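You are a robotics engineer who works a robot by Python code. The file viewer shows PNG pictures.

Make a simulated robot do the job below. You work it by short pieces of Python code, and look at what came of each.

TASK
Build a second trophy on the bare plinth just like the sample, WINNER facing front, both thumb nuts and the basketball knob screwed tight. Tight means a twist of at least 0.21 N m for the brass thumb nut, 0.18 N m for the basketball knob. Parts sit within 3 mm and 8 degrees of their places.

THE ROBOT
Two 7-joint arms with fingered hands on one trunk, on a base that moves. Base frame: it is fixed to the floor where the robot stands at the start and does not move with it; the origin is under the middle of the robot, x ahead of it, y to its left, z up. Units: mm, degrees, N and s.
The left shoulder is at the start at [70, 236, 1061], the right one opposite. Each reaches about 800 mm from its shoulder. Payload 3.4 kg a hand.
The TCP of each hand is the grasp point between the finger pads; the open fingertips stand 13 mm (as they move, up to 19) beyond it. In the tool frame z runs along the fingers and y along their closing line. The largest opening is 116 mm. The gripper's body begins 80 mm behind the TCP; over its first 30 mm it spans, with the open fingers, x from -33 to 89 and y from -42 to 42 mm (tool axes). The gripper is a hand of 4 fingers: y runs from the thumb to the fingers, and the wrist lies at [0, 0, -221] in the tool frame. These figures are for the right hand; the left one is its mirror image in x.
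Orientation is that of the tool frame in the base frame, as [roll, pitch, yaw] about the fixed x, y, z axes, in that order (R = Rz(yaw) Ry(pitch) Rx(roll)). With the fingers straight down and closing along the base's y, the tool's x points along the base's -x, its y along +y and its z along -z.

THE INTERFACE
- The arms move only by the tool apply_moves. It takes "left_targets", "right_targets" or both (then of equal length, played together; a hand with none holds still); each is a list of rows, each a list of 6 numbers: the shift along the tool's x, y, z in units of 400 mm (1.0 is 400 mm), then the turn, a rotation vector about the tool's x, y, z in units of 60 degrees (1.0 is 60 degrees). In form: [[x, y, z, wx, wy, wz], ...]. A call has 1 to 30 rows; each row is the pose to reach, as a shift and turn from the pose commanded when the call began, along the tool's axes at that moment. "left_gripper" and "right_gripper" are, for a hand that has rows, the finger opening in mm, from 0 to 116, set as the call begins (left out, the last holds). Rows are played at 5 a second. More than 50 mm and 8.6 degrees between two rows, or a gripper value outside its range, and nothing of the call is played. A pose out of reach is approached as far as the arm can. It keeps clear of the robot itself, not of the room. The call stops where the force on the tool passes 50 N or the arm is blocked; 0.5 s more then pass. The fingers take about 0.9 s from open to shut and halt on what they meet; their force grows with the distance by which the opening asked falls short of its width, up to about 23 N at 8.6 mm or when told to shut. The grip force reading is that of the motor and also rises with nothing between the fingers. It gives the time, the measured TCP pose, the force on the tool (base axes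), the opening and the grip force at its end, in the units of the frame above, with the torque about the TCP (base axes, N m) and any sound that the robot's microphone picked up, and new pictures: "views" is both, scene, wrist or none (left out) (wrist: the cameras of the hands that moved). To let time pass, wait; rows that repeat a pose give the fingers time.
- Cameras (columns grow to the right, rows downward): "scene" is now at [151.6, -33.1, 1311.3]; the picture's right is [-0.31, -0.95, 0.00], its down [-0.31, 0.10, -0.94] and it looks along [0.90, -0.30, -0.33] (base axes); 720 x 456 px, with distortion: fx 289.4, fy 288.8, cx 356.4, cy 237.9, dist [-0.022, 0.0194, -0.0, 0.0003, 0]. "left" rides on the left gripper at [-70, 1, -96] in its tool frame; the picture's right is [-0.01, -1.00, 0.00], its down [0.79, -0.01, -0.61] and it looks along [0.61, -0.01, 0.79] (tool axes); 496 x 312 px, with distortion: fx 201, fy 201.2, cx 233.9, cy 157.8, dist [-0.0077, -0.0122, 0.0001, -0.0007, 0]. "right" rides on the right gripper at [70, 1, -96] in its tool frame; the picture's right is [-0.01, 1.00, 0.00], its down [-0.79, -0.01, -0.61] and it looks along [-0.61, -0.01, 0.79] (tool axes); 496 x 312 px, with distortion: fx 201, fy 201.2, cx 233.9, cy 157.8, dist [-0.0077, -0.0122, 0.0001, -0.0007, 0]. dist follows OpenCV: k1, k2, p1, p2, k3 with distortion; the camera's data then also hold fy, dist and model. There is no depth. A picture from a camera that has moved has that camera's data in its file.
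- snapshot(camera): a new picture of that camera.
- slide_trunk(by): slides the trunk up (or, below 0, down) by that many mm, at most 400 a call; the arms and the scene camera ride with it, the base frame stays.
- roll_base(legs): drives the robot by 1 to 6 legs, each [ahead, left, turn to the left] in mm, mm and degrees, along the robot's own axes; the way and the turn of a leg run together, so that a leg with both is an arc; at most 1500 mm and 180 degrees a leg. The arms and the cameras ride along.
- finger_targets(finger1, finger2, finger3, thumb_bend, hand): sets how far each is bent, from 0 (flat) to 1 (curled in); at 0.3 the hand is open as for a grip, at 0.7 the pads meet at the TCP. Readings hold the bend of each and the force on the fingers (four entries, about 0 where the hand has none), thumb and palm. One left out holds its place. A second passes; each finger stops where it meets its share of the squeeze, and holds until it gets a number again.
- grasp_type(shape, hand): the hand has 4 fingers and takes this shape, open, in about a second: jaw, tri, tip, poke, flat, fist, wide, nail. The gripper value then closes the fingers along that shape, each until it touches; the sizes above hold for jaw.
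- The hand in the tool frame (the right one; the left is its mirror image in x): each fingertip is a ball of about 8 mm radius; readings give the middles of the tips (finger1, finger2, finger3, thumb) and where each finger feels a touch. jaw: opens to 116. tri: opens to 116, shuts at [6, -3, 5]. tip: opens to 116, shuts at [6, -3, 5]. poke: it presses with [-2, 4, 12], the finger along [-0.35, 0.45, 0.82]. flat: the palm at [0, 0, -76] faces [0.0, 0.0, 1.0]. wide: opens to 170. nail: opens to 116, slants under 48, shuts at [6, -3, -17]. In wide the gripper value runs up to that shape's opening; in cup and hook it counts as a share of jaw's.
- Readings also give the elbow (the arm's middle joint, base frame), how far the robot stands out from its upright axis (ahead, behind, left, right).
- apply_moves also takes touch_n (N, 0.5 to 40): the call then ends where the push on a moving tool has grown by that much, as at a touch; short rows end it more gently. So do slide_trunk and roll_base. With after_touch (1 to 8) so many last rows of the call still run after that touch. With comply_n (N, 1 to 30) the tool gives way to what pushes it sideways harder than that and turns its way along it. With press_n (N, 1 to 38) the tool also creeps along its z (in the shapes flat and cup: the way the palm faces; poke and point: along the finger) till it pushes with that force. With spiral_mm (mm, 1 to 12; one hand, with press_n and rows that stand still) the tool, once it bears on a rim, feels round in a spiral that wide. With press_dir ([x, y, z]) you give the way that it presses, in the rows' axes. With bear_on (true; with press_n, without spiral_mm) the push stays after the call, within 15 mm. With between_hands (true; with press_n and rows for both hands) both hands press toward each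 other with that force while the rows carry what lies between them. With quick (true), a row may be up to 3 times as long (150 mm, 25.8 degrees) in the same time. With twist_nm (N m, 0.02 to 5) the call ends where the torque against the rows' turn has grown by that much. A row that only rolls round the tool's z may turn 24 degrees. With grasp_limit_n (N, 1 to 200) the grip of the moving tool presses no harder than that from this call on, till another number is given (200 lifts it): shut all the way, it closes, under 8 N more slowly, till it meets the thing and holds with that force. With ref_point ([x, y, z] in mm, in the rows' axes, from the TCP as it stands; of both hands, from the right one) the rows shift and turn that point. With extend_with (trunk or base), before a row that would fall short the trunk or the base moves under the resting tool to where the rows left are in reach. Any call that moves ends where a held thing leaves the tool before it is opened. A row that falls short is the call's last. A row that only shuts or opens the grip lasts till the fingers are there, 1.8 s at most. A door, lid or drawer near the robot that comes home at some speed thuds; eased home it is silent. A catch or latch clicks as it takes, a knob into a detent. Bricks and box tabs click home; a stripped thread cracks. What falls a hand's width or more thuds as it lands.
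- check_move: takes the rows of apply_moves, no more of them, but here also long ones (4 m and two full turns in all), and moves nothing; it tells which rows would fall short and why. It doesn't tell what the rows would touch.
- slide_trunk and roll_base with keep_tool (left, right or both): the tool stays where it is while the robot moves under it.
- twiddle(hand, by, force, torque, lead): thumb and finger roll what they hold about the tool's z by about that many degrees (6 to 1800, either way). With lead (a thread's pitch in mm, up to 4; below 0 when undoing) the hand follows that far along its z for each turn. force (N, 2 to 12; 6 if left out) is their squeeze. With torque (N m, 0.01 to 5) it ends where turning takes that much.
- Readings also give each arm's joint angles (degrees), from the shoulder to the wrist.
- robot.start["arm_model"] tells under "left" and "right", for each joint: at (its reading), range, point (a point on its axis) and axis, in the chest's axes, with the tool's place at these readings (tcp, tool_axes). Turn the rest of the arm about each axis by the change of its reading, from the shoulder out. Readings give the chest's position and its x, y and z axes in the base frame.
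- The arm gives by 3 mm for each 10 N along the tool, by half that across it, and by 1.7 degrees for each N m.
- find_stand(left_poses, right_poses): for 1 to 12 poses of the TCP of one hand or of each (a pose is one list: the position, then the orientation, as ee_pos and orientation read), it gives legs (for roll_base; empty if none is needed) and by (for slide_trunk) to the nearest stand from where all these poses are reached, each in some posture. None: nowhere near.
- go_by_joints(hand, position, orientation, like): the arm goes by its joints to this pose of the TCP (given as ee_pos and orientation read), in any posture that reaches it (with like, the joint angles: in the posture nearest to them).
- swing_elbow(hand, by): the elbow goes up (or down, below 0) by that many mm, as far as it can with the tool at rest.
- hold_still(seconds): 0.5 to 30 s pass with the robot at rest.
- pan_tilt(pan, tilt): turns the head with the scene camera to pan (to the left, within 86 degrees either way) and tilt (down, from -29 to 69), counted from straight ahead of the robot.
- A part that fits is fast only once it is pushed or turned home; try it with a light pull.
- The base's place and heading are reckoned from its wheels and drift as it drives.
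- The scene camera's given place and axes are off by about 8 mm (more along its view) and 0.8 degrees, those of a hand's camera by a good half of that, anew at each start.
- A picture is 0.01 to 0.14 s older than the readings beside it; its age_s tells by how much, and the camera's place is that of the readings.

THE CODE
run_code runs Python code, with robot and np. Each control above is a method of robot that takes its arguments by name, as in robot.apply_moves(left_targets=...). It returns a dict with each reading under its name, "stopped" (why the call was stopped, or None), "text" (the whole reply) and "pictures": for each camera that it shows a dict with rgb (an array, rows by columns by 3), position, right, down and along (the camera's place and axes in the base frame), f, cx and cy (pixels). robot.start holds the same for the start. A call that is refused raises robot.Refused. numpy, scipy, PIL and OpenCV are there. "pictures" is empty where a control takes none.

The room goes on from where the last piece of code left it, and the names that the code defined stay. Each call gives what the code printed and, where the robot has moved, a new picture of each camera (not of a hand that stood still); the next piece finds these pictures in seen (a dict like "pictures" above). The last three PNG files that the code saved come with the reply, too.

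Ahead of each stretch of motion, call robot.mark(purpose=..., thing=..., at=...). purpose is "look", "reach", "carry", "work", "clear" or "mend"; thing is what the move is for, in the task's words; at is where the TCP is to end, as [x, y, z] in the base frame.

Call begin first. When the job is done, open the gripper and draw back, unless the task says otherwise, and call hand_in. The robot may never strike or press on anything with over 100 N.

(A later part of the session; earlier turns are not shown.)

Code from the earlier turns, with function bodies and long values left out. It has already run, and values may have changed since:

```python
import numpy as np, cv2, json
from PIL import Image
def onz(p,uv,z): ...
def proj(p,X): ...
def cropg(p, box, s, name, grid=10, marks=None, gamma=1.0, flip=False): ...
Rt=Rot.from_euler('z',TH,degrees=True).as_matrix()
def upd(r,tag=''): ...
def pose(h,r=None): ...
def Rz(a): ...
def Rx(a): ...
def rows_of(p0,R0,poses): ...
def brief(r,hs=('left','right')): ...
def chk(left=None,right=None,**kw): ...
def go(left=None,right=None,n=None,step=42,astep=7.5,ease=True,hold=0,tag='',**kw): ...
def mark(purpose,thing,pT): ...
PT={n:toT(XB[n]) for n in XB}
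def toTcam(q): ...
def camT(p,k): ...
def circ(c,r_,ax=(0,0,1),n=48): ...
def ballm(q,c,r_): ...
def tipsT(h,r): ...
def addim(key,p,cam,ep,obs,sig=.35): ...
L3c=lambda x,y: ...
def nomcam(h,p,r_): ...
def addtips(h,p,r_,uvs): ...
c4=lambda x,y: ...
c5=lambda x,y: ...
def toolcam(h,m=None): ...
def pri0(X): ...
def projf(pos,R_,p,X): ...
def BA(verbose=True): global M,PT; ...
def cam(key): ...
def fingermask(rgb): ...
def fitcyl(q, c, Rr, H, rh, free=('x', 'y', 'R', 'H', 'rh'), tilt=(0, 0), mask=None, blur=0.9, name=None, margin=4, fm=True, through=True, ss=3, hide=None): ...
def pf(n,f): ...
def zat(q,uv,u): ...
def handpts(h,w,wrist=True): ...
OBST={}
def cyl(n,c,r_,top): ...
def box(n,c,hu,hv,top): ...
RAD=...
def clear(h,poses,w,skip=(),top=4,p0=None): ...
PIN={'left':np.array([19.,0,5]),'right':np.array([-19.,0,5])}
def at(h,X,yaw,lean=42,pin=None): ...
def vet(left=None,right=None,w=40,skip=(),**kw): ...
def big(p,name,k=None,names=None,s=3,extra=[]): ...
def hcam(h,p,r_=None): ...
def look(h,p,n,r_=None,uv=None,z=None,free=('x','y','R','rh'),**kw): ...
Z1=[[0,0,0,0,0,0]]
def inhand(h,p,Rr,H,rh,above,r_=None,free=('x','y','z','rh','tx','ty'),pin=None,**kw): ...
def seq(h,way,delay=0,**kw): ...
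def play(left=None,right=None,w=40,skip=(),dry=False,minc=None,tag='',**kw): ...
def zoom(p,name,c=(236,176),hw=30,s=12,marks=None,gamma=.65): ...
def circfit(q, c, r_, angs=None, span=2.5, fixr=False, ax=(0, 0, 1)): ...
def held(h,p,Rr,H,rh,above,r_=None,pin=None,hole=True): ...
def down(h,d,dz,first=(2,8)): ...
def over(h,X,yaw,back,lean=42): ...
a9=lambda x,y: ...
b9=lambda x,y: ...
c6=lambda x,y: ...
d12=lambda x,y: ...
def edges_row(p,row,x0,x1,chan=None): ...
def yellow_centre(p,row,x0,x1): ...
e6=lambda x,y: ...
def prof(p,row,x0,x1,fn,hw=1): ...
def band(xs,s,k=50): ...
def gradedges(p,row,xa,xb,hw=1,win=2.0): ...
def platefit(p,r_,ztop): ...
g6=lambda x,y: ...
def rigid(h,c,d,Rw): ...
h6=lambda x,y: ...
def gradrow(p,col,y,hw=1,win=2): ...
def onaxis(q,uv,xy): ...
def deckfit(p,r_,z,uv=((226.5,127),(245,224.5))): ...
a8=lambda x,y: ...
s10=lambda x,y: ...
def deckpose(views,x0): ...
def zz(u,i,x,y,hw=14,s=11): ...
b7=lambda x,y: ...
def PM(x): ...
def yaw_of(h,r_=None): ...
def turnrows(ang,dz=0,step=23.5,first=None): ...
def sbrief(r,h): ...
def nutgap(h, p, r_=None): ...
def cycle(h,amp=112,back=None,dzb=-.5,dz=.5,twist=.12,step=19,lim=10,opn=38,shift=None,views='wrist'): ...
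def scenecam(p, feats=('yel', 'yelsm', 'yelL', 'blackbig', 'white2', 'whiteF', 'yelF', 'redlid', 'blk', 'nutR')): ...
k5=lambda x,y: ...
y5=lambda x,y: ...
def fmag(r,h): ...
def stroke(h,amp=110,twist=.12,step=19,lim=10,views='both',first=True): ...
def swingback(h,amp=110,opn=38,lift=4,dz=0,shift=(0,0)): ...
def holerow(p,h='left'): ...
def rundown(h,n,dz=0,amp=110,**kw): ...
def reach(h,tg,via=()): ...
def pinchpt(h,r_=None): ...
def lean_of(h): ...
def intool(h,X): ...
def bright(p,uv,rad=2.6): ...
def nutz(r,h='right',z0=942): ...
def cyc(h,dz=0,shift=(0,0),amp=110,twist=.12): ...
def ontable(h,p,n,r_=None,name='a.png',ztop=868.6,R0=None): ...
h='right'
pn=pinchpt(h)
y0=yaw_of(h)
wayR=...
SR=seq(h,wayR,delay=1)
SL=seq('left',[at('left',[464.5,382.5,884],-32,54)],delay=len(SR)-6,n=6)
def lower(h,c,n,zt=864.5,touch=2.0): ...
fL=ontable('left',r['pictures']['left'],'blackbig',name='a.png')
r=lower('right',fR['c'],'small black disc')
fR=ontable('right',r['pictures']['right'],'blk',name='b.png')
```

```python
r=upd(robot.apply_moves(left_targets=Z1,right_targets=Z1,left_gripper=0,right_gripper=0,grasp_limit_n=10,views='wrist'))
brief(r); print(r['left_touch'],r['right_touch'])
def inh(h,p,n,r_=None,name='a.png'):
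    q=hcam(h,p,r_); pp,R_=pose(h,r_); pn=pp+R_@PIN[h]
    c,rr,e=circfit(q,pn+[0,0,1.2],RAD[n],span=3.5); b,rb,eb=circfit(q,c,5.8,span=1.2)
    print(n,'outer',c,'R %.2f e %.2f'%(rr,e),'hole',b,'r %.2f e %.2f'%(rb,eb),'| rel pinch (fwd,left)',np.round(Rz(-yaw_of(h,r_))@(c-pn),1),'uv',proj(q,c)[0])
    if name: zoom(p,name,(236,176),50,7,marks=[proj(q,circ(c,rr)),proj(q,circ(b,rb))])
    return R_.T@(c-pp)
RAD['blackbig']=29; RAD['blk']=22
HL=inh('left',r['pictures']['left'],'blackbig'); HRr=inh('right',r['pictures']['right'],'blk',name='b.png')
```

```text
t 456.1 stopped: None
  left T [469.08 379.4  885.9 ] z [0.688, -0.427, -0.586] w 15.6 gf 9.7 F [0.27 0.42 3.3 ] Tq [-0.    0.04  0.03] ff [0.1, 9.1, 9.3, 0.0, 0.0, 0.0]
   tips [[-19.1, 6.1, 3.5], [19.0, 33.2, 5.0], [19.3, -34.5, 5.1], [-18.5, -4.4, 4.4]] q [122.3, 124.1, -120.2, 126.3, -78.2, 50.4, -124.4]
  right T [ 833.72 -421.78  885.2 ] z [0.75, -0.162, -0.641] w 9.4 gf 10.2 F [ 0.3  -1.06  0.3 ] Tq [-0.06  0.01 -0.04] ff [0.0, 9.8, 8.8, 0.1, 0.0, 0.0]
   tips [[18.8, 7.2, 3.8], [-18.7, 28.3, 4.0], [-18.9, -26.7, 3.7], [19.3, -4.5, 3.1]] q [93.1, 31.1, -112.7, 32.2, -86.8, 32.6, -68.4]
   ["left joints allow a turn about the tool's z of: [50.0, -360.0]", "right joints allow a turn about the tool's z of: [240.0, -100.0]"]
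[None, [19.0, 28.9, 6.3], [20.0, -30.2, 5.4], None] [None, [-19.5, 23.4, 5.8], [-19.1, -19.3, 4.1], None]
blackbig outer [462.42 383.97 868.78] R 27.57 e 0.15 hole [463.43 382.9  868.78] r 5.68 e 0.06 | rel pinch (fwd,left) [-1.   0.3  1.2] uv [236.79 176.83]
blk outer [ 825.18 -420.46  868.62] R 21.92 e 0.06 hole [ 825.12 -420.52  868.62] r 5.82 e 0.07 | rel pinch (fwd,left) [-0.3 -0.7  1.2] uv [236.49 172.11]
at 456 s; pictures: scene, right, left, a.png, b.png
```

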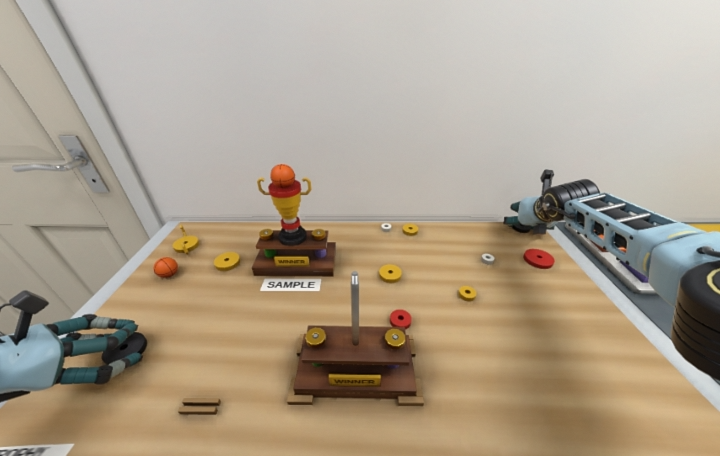

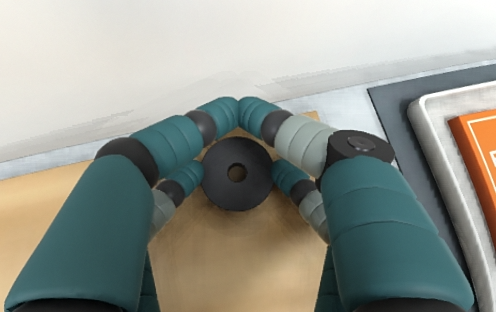

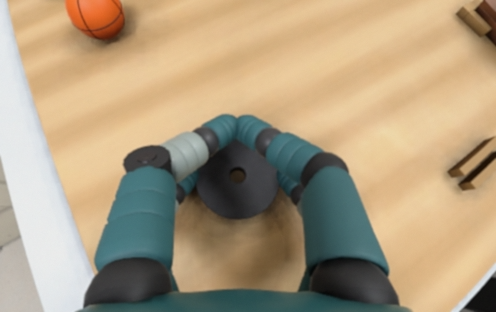

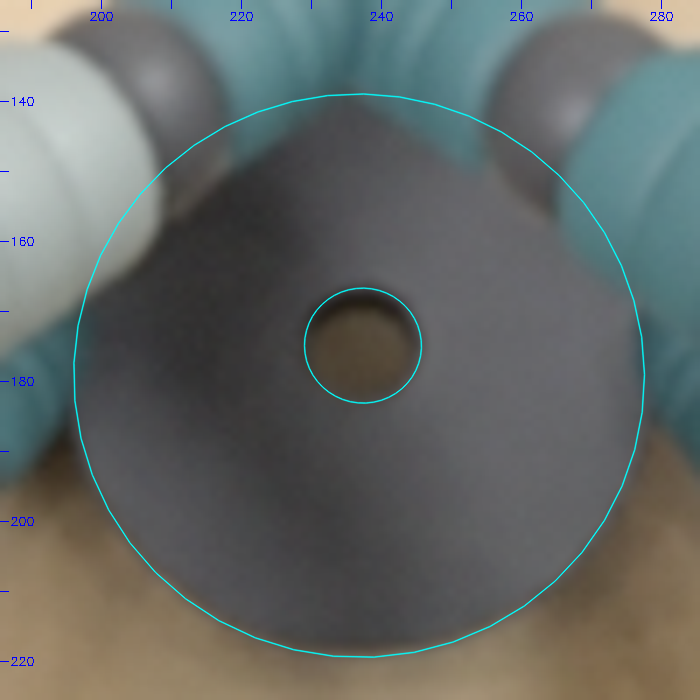

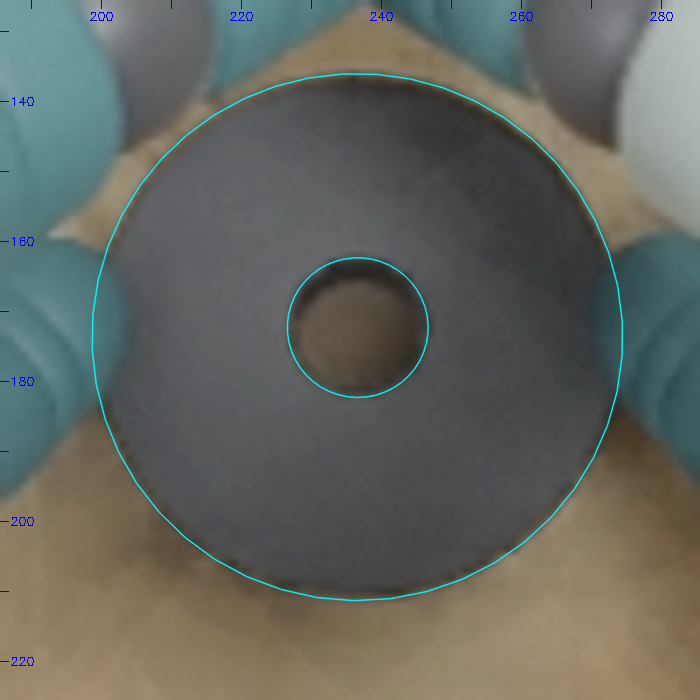

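```python
for n in('blackbig','blk'): OBST.pop(n,None)
qs=camT(seen['scene'],'S'); zoom(seen['scene'],'a.png',(355,280),16,20,marks=[proj(qs,circ([438,7.3,1058.5],3)),proj(qs,circ([438,7.3,1044],4.7))],gamma=1)
h='left'; pn=pinchpt(h); YL=-72
wayL=[at(h,pn+[0,-2,22],-32,54),at(h,[452,260,1000],-48,54),at(h,[440,85,1082],-68,54),at(h,[437.6,7.3,1075],YL,54)]
SL=seq(h,wayL)
h='right'; pn=pinchpt(h)
wayR=[at(h,pn+[-4,0,24],-12,50),at(h,[700,-340,985],8,50),at(h,[500,-170,1070],52,50)]
SR=seq(h,wayR,n=len(SL)+1)
play(left=SL,right=SR,w={'left':56,'right':42},dry=True)
print(reach('left',at('left',[437.6,7.3,934],YL,54),via=[SL[-1]]), clear('left',[at('left',[437.6,7.3,934.5],YL,54)],56,p0=SL[-1],top=5))
```

```text
left clear [('table', (8.4, 0, [19.0, -36.0, 5.0])), ('rod', (26.2, 12, [19.0, -36.0, 5.0])), ('holder', (100.0, 0, [19.0, -55.0, -40.0]))]
right clear [('table', (7.7, 0, [-19.0, 29.0, 5.0])), ('redlid', (40.6, 0, [-38.0, 0.0, -90.0])), ('white2', (100.8, 0, [-21.0, -30.0, -105.0]))]
14 rows; hands apart 107 ['every row is in reach']
['every row is in reach'] [('deck', (2.1, 0, [19.0, -36.0, 5.0])), ('rod', (6.8, 0, [-72.0, 0.0, -100.0])), ('nutL', (18.3, 0, [19.0, 49.0, -25.0])), ('plate', (23.2, 0, [19.0, -36.0, 5.0])), ('nutR2', (24.8, 0, [-19.0, -36.0, 5.0]))]
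at 458 s; pictures: scene, a.png
```

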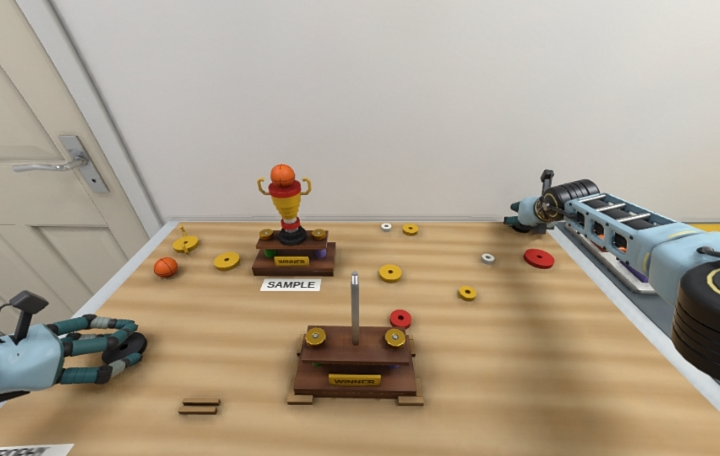

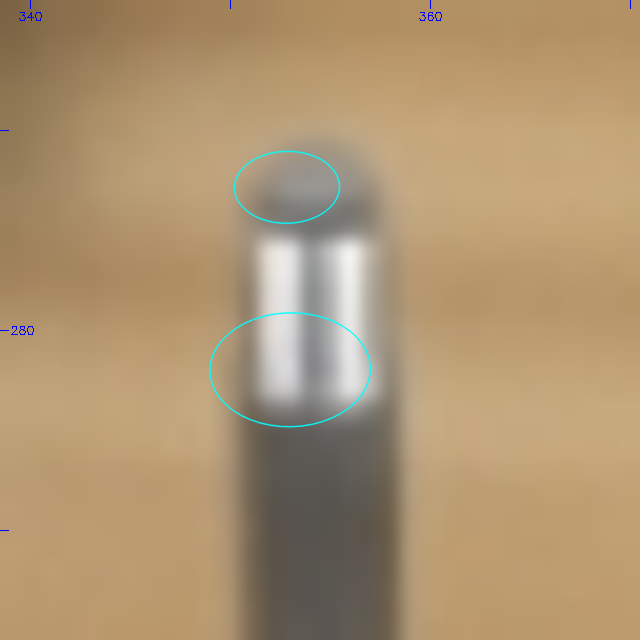

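```python
ROD=np.array([438,5.6,1058.5]); cyl('rod',ROD,4.9,1059)
h='left'; pn=pinchpt(h)
wayL=[at(h,pn+[0,-2,22],-32,54),at(h,[452,260,1000],-48,54),at(h,[440,85,1082],-68,54),at(h,[438,5.6,1075],YL,54)]
SL=seq(h,wayL,n=15)
SR=seq('right',wayR,n=15)
mark('carry','big black disc',SL[-1][0])
r=play(left=SL,right=SR,w={'left':56,'right':42},minc=4,views='both')
def aim(h,p,n,r_=None,name='a.png',top=1.2):
    q=hcam(h,p,r_); pn=pinchpt(h,r_)
    b,rb,eb=circfit(q,pn+[0,0,top],5.8,span=2.2); b,rb,eb=circfit(q,b,5.8,span=1.0)
    print('hole',b,'r %.2f e %.2f'%(rb,eb),'pinch',pn,'cam',q['position'])
    uv=proj(q,b)[0]
    zoom(p,name,(int(uv[0]),int(uv[1])),18,20,marks=[proj(q,circ(b,rb)),proj(q,np.r_[b[:2],ROD[2]])],gamma=.6)
    return q,b
q,b=aim('left',r['pictures']['left'],'blackbig')
cropg(r['pictures']['scene'],(300,225,410,305),8,'b.png')
```

```text
left clear [('table', (7.4, 0, [19.0, -36.0, 5.0])), ('rod', (25.9, 14, [19.0, -36.0, 5.0])), ('holder', (99.8, 0, [19.0, -55.0, -40.0]))]
right clear [('table', (7.3, 0, [-19.0, 29.0, 5.0])), ('redlid', (40.2, 0, [-38.0, 0.0, -90.0])), ('white2', (100.5, 0, [-21.0, -30.0, -105.0]))]
15 rows; hands apart 105 ['every row is in reach']
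t 462.1 stopped: None
  left T [ 440.41   -2.73 1092.1 ] z [0.249, -0.77, -0.588] w 15.4 gf 9.7 F [ 0.06 -0.73 -1.  ] Tq [-0.   -0.04 -0.02] ff [0.0, 8.3, 8.2, 0.0, 0.0, 0.1]
   tips [[-19.1, 6.1, 3.5], [18.7, 33.4, 5.0], [19.3, -34.5, 5.1], [-18.5, -4.4, 4.4]] q [132.4, 54.4, -102.1, 125.2, -54.3, 40.9, -93.6]
  right T [ 503.14 -165.46 1088.1 ] z [0.475, 0.601, -0.643] w 9.4 gf 9.8 F [-0.17 -0.39  0.1 ] Tq [-0.02 -0.01  0.  ] ff [0.0, 8.9, 8.8, 0.0, 0.0, 0.0]
   tips [[18.8, 7.2, 3.8], [-18.7, 28.3, 4.0], [-18.9, -26.7, 3.7], [19.3, -4.5, 3.1]] q [131.4, 76.3, -101.4, 122.2, -63.4, 58.8, -93.1]
   ["left joints allow a turn about the tool's z of: [80.0, -310.0]", "right joints allow a turn about the tool's z of: [270.0, -80.0]"]
hole [ 438.12    4.85 1074.99] r 4.93 e 0.09 pinch [ 438.22    4.05 1073.79] cam [ 431.48   31.1  1209.05]
at 462 s; pictures: scene, right, left, a.png, b.png
```

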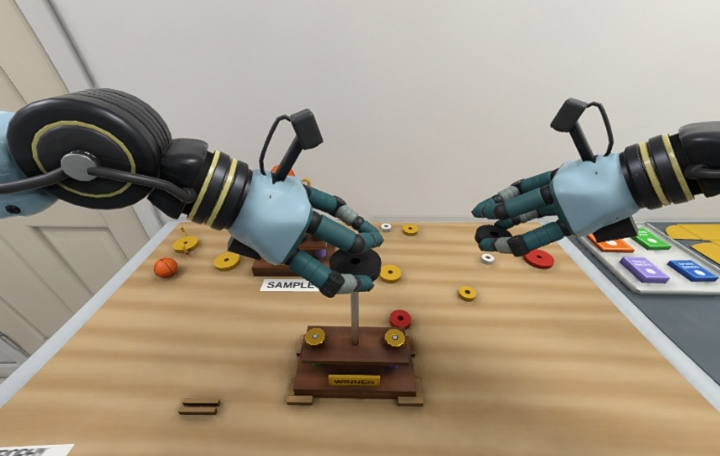

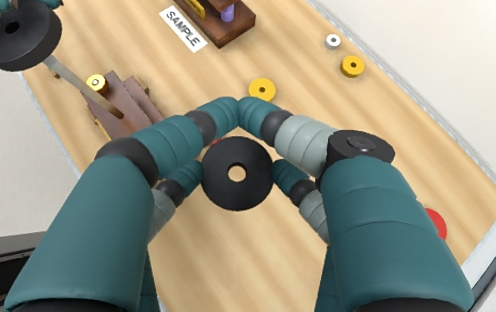

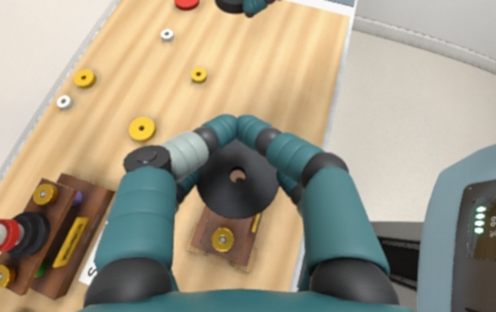

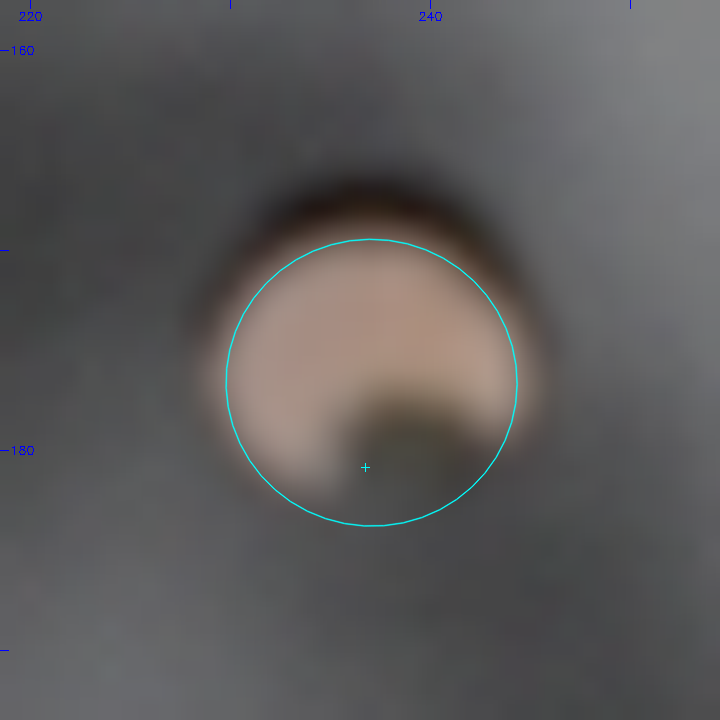

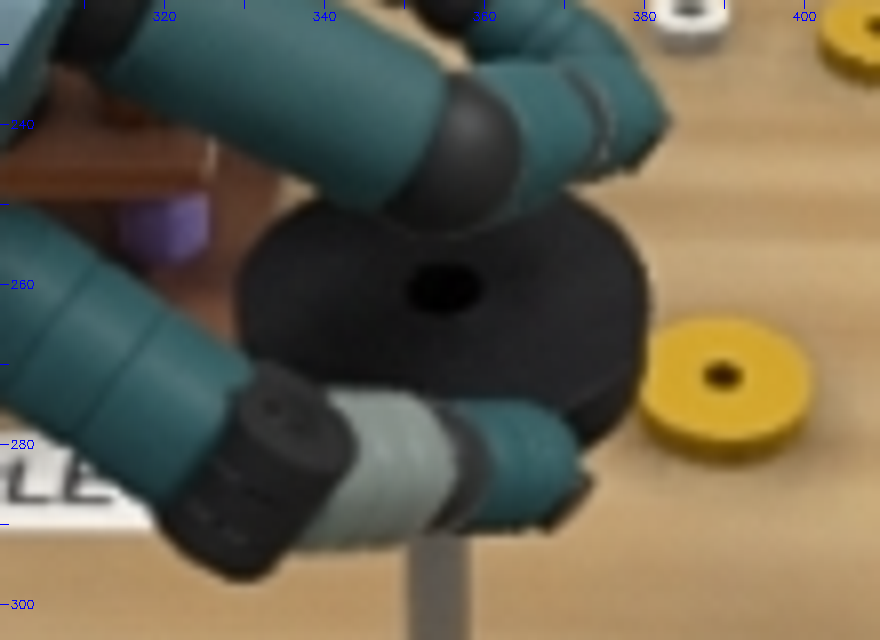

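```python
pL=r['pictures']['left']
Hc=onz(q,(237.3,175.0),1075.0); Tp=onz(q,(239.4,182.0),1058.0); print(Hc,Tp,Tp-Hc)
zoom(pL,'a.png',(237,178),14,26,marks=[proj(q,circ(Hc,5.7)),proj(q,circ(Hc-[0,0,10.4],5.7)),proj(q,circ(Tp+[0,0,.5],3)),proj(q,circ(Tp-[0,0,1],4)),proj(q,circ(Tp-[0,0,14],4.7))],gamma=.6)
qr=hcam('right',r['pictures']['right'])
cropg(r['pictures']['right'],(0,0,130,130),7,'b.png',marks=[proj(qr,circ(Hc,5.7)),proj(qr,circ(Hc,29)),proj(qr,np.array([Tp,Tp-[0,0,133]]))],gamma=.6)
qs=camT(r['pictures']['scene'],'S'); print(onz(qs,(355,260.4),1075),onz(qs,(354.3,272.7),1058.5))
```

```text
[ 438.31    3.78 1075.  ] [ 435.98    4.93 1058.  ] [ -2.33   1.15 -17.  ]
[ 441.31    4.17 1075.  ] [ 438.96    5.09 1058.5 ]
at 462 s; pictures: a.png, b.png
```

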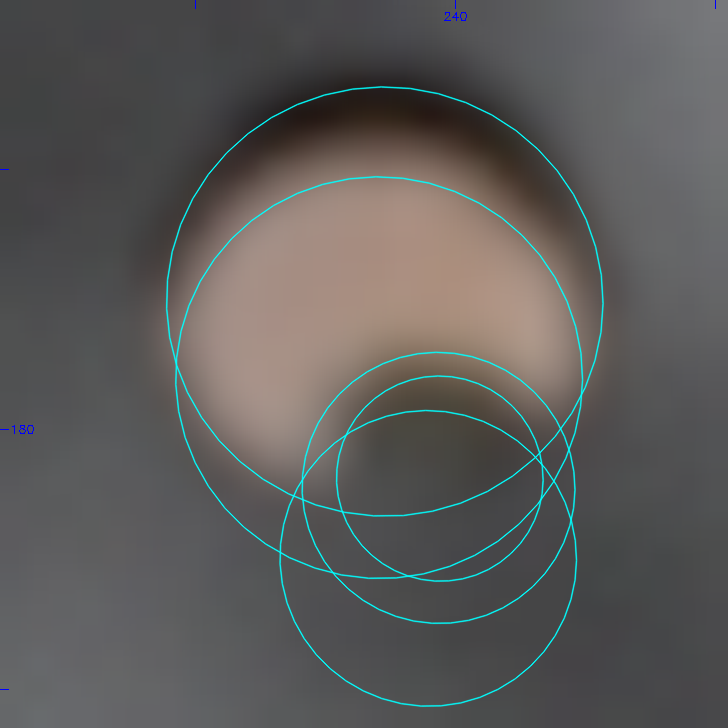

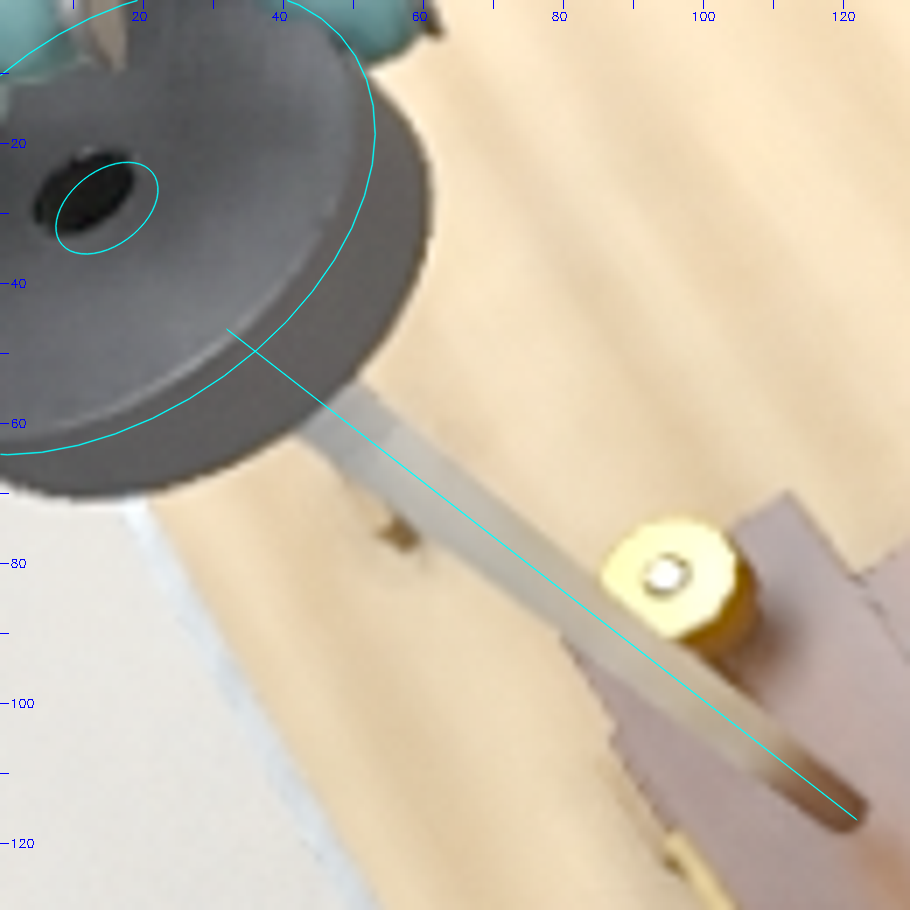

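```python
def thread(h,d,zt,n,touch=4,first=(1.5,5,10),views='both'):
    pn=pinchpt(h); p,R_=pose(h); S=down(h,d,pn[2]-zt,first=first)
    mark('carry',n,S[-1][0])
    r=upd(robot.apply_moves(**{h+'_targets':rows_of(p,R_,S)},touch_n=touch,views=views))
    print('t',r['time_s'],'pinch',pinchpt(h),'F',np.round(np.array(r[h+'_wrist_force'])@Rt,1),'Tq',np.round(np.array(r[h+'_ft_torque'])@Rt,2),r[h+'_finger forces'],r.get(h+'_touch'),r['stopped']); return r
r=thread('left',(-2.3,1.1),1025,'big black disc')
zoom(r['pictures']['left'],'a.png',(237,170),45,8)
cropg(r['pictures']['scene'],(290,240,430,410),5,'b.png')
```

```text
t 464.8 pinch [ 437.21    5.52 1025.7 ] F [1.3 1.4 0.3] Tq [ 0.02 -0.    0.  ] [0.1, 8.7, 8.3, 0.0, 0.1, 0.1] [None, [18.2, 27.5, 5.3], [19.1, -27.8, 3.8], None] None
at 465 s; pictures: scene, left, a.png, b.png
```

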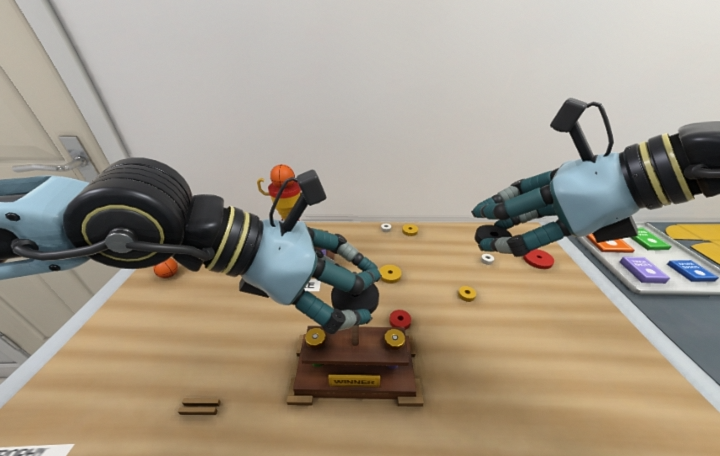

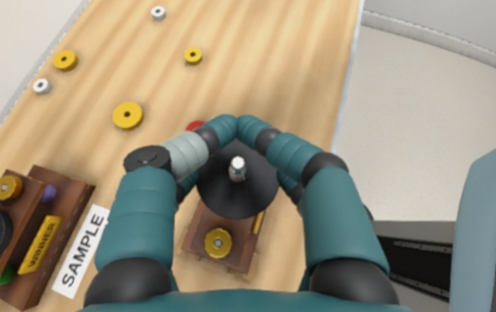

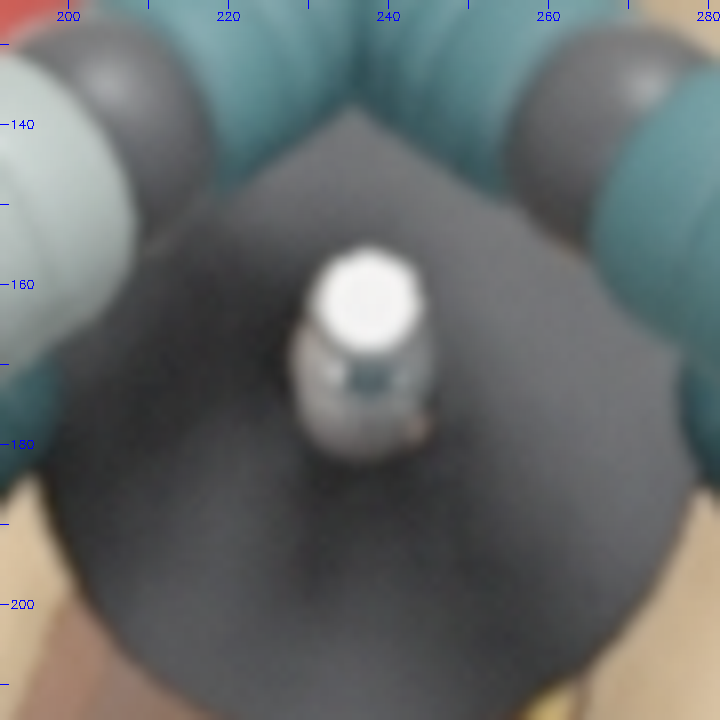

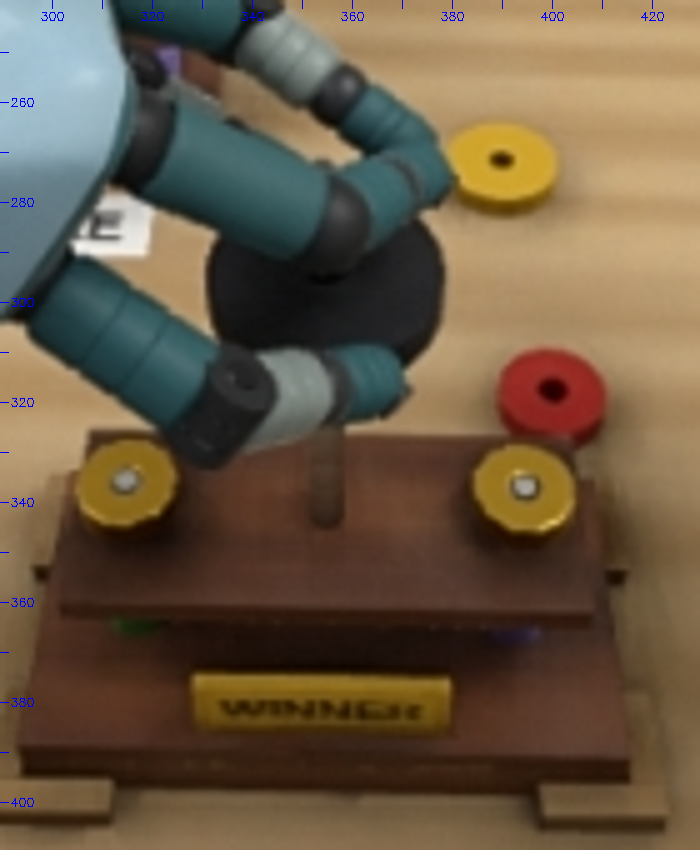

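```python
r=thread('left',(.6,.3),931,'big black disc',touch=4,first=(5,))
zoom(r['pictures']['left'],'a.png',(237,160),80,4)
cropg(r['pictures']['scene'],(290,240,430,410),5,'b.png')
```

```text
t 469.5 pinch [437.54   5.57 935.71] F [-1.   0.3  3.1] Tq [0.04 0.04 0.04] [0.0, 9.0, 9.3, 0.1, 0.0, 0.0] [None, [18.3, 28.1, 5.3], [18.8, -27.4, 4.3], None] stopped in row 8 (left hand): the force on the tool changed by as much as was asked; the commanded pose now lies on the row's line, as far along as the tool got
at 470 s; pictures: scene, left, a.png, b.png
```

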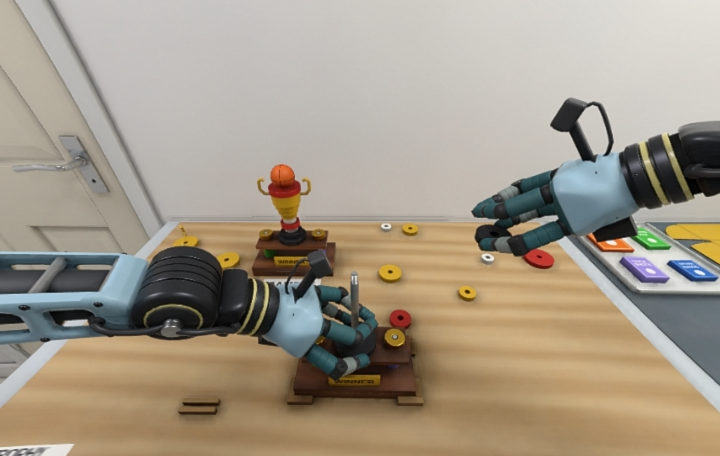

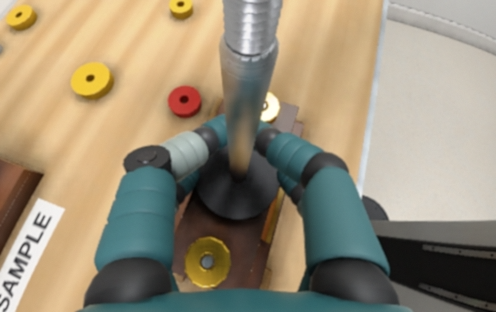

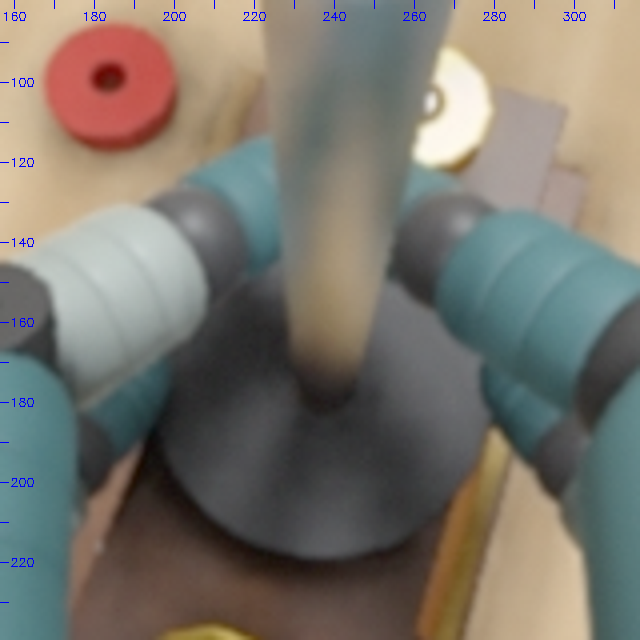

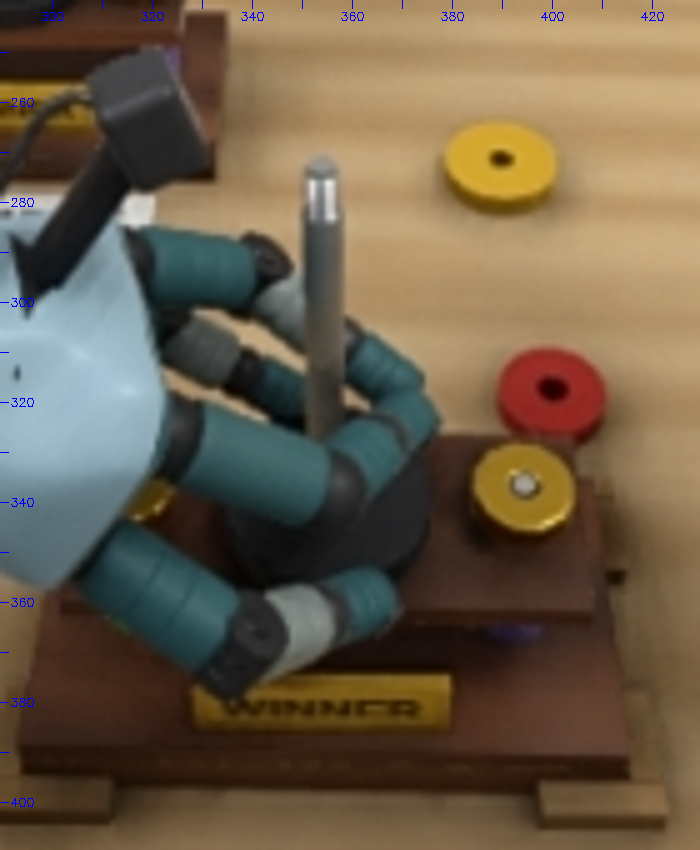

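```python
STK=935.8; cyl('stack0',ROD,29,STK)
def leave(h,back=42,up=14):
    pn=pinchpt(h); y=yaw_of(h); ln=lean_of(h); f=Rz(y)@[1,0,0]
    return [at(h,pn-f*12+[0,0,up*.55],y,ln),at(h,pn-f*back+[0,0,up+6],y,ln)]
h='left'
wayL=leave(h)+[at(h,[500,190,985],-45,49),at(h,[640,300,950],-12,44),at(h,[685,300,897],-8,44)]
SL=seq(h,wayL,delay=1)
h='right'; YR=66
SR=seq(h,[at(h,[452,-50,1079],YR-3,50),at(h,[437.4,6.6,1075],YR,50)],delay=4,n=7)
play(left=SL,right=SR,w={'left':70,'right':42},dry=True,skip=('yelL',))
print(clear('left',SL[6:],70,p0=SL[5],top=5),clear('left',[at('left',[685,300,867.4],-8,44)],68,p0=SL[-1],top=5,skip=('yelL','table')))
print(reach('right',at('right',[437.4,6.6,944],YR,50),via=[SR[-1]]), clear('right',[at('right',[437.4,6.6,945],YR,50)],58,p0=SR[-1],top=5))
```

```text
left clear [('stack0', (5.3, 0, [19.0, 43.0, 5.0])), ('rod', (6.9, 0, [-72.0, 0.0, -100.0])), ('deck', (7.4, 0, [19.0, -43.0, 5.0]))]
right clear [('rod', (17.4, 9, [-19.0, -29.0, 5.0])), ('nutR2', (130.3, 7, [-19.0, -29.0, 5.0])), ('stack0', (130.9, 10, [-19.0, 29.0, 5.0]))]
14 rows; hands apart 152 ['every row is in reach']
[('sample2', (17.1, 7, [-19.0, -57.0, -42.0])), ('ball', (23.7, 7, [19.0, 57.0, -42.0])), ('yelL', (24.0, 7, [19.0, -43.0, 5.0])), ('sample', (26.1, 7, [19.0, -43.0, 5.0])), ('table', (30.7, 7, [19.0, -43.0, 5.0]))] [('sample2', (13.6, 0, [-19.0, -57.0, -41.0])), ('sample', (14.1, 0, [19.0, -54.0, -34.0])), ('ball', (14.9, 0, [19.0, 57.0, -41.0])), ('sample4', (38.4, 0, [-19.0, -57.0, -41.0])), ('handles', (50.6, 0, [19.0, 57.0, -41.0]))]
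['every row is in reach'] [('stack0', (3.3, 0, [-19.0, 37.0, 5.0])), ('rod', (6.4, 0, [72.0, 0.0, -100.0])), ('deck', (11.8, 0, [-19.0, -37.0, 5.0])), ('nutR2', (21.6, 0, [-19.0, 46.0, -18.0])), ('nutL', (29.8, 0, [19.0, -37.0, 5.0]))]
at 472 s; pictures: scene
```

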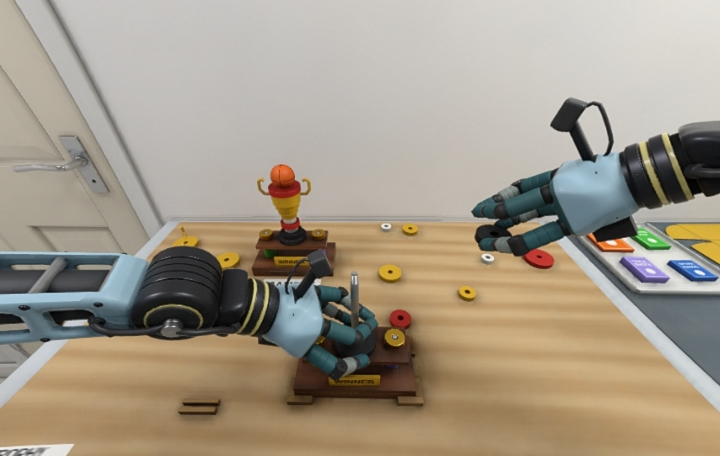

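```python
mark('carry','small black disc',SR[-1][0])
r=play(left=SL,right=SR,w={'left':70,'right':42},skip=('yelL',),minc=3,left_gripper=70,views='both')
def aim(h,p,r_=None,name='a.png',top=1.2,uvh=None):
    q=hcam(h,p,r_); pn=pinchpt(h,r_)
    Hc=onz(q,uvh if uvh is not None else UVH[h],pn[2]+top); uv=proj(q,Hc)[0]; Tp=np.r_[Hc[:2],1058.0]
    print('hole',Hc,'pinch',pn,'aligned tip would be at',proj(q,Tp)[0])
    a=zoom(p,None,(int(uv[0]),int(uv[1])+2),14,20,marks=[proj(q,circ(Hc,5.8)),proj(q,circ(Tp,3)),proj(q,Tp)],gamma=.7)
    b=zoom(p,None,(int(uv[0]),int(uv[1])+2),14,20,gamma=.7)
    Image.fromarray(np.hstack([a,b])).save(name)
    return q,Hc
UVH={'right':(236.5,172.2)}
q,Hc=aim('right',r['pictures']['right'])
cropg(r['pictures']['scene'],(300,225,410,365),5,'b.png')
```

```text
left clear [('stack0', (5.3, 0, [19.0, 43.0, 5.0])), ('rod', (6.9, 0, [-72.0, 0.0, -100.0])), ('deck', (7.4, 0, [19.0, -43.0, 5.0]))]
right clear [('rod', (17.4, 9, [-19.0, -29.0, 5.0])), ('nutR2', (130.3, 7, [-19.0, -29.0, 5.0])), ('stack0', (130.9, 10, [-19.0, 29.0, 5.0]))]
14 rows; hands apart 152 ['every row is in reach']
t 475.9 stopped: None
  left T [693.04 299.91 910.8 ] z [0.685, -0.107, -0.72] w 70.7 gf 0.0 F [-0.27  0.43 -0.7 ] Tq [ 0.    0.02 -0.02] ff [0.1, 0.0, 0.1, 0.0, 0.0, 0.0]
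   tips [[-19.2, 43.2, 5.7], [19.3, 42.6, 4.9], [18.0, -43.7, 5.3], [-19.4, -42.3, 4.9]] q [115.2, 58.8, -121.5, 95.4, -102.9, 40.6, -52.9]
  right T [ 437.96   14.1  1093.4 ] z [0.312, 0.702, -0.64] w 9.4 gf 9.2 F [ 0.33 -0.3  -0.2 ] Tq [0.01 0.01 0.02] ff [0.1, 8.8, 8.9, 0.1, 0.0, 0.0]
   tips [[18.8, 7.2, 3.8], [-18.7, 28.3, 4.0], [-18.9, -26.7, 3.7], [19.3, -4.5, 3.1]] q [132.8, 49.6, -98.7, 125.4, -63.7, 44.5, -76.9]
   ["left joints allow a turn about the tool's z of: [120.0, -230.0]", "right joints allow a turn about the tool's z of: [290.0, -100.0]"]
hole [ 435.      5.96 1076.8 ] pinch [ 434.51    6.53 1075.6 ] aligned tip would be at [236.36 176.46]
at 476 s; pictures: scene, right, left, a.png, b.png
```

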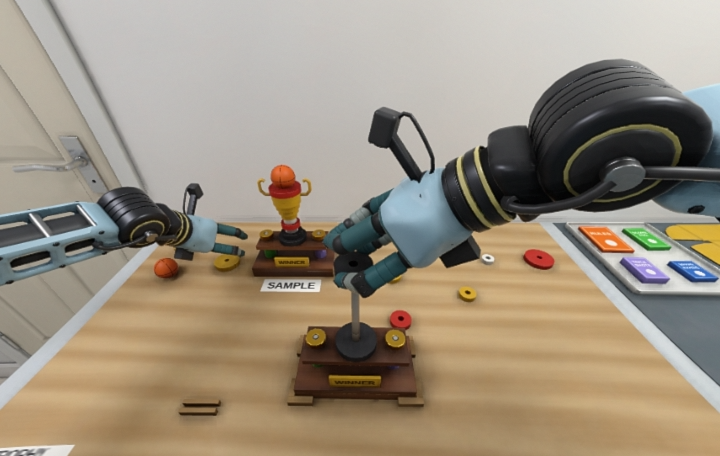

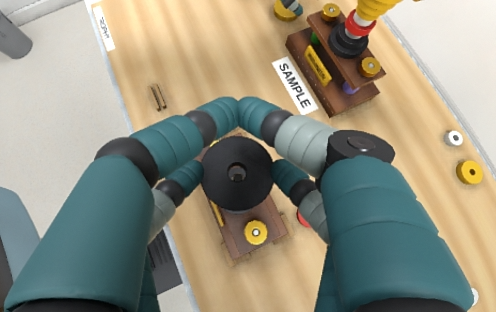

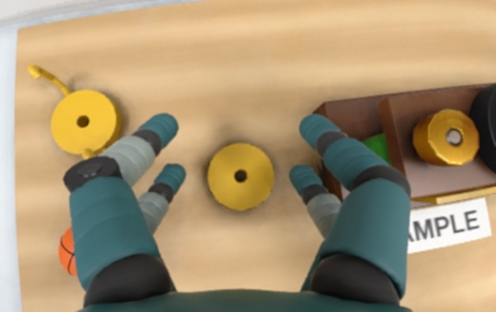

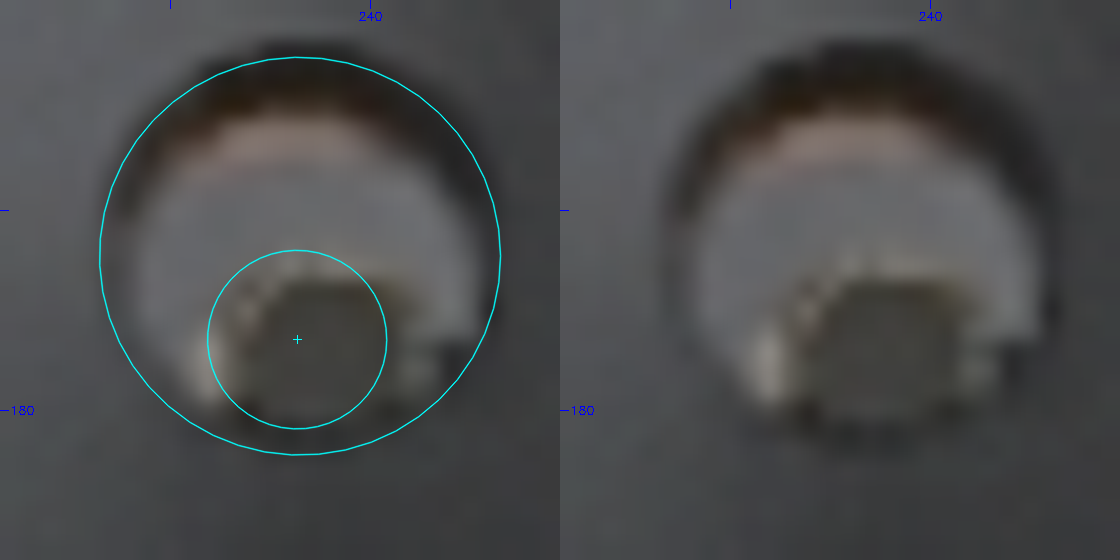

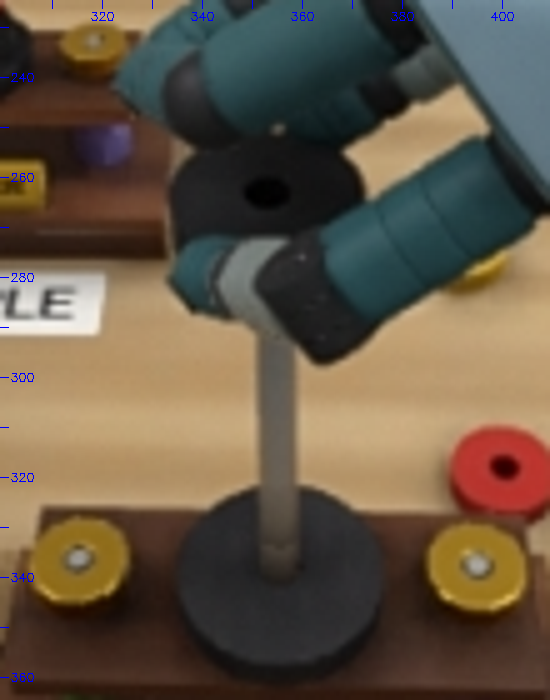

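```python
def corrxy(h,q,uvh,uvt,top=1.2):
    Hc=onz(q,uvh,pinchpt(h)[2]+top); Tp=onz(q,uvt,1058.0); d=(Tp-Hc)[:2]; print('hole',Hc,'tip',Tp,'d',d); return d
d=corrxy('right',q,(236.4,171.6),(237.5,177.9))
r=thread('right',d,STK+9.3-3,'small black disc')
cropg(r['pictures']['scene'],(290,240,430,410),5,'b.png')
```

```text
hole [ 435.09    6.31 1076.8 ] tip [ 435.29    4.77 1058.  ] d [ 0.2  -1.54]
t 478.0 pinch [ 437.07    5.96 1054.19] F [-0.5  0.9  0. ] Tq [-0.    0.01  0.03] [0.0, 9.4, 9.7, 0.0, 0.0, 0.0] [None, [-17.7, 21.4, 4.2], [-19.3, -21.2, 4.0], None] stopped in row 5 (right hand): the force on the tool changed by as much as was asked; the commanded pose now lies on the row's line, as far along as the tool got
at 478 s; pictures: scene, right, b.png
```

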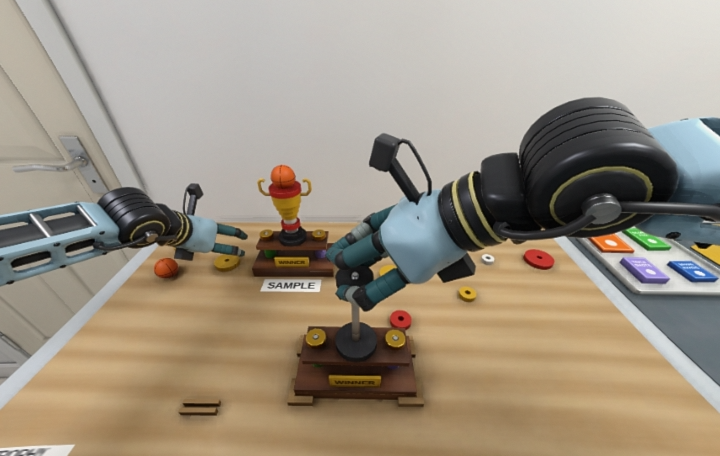

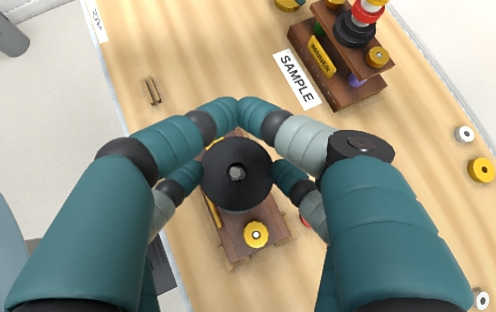

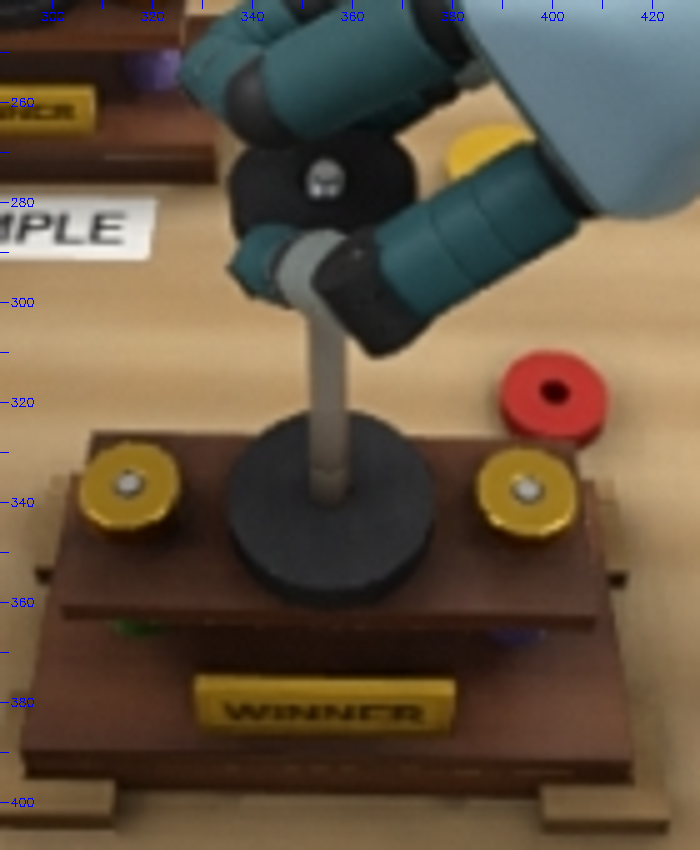

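```python
q,Hc=aim('right',r['pictures']['right'],uvh=(236.4,171.6))
```

```text
hole [ 437.66    5.73 1055.39] pinch [ 437.07    5.96 1054.19] aligned tip would be at [236.42 170.88]
at 478 s; pictures: a.png
```

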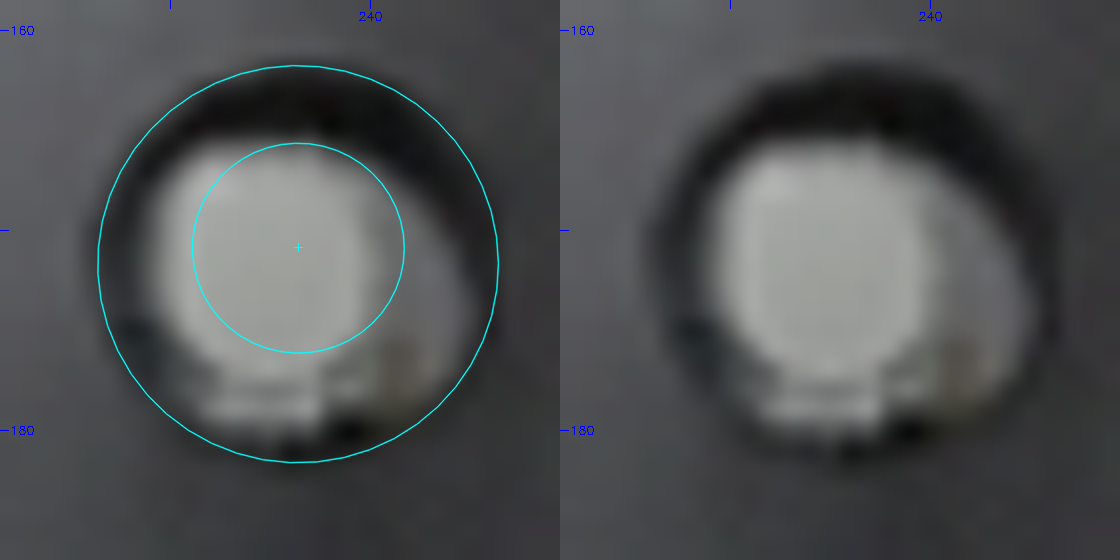

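```python
d=corrxy('right',q,(236.2,171.6),(234.4,171.6))
r=thread('right',d,STK+9.3-3,'small black disc',touch=5,first=(0.3,3,8))
cropg(r['pictures']['scene'],(290,240,430,410),5,'b.png')
```

```text
hole [ 437.55    5.78 1055.39] tip [ 436.45    5.83 1058.  ] d [-1.1   0.05]
t 483.7 pinch [436.65   5.45 946.69] F [0.  1.3 3.7] Tq [0.   0.02 0.01] [0.0, 9.6, 9.7, 0.0, 0.1, 0.0] [None, [-18.2, 22.4, 4.3], [-18.6, -21.0, 3.4], None] stopped in row 11 (right hand): the force on the tool changed by as much as was asked; the commanded pose now lies on the row's line, as far along as the tool got
at 484 s; pictures: scene, right, b.png
```

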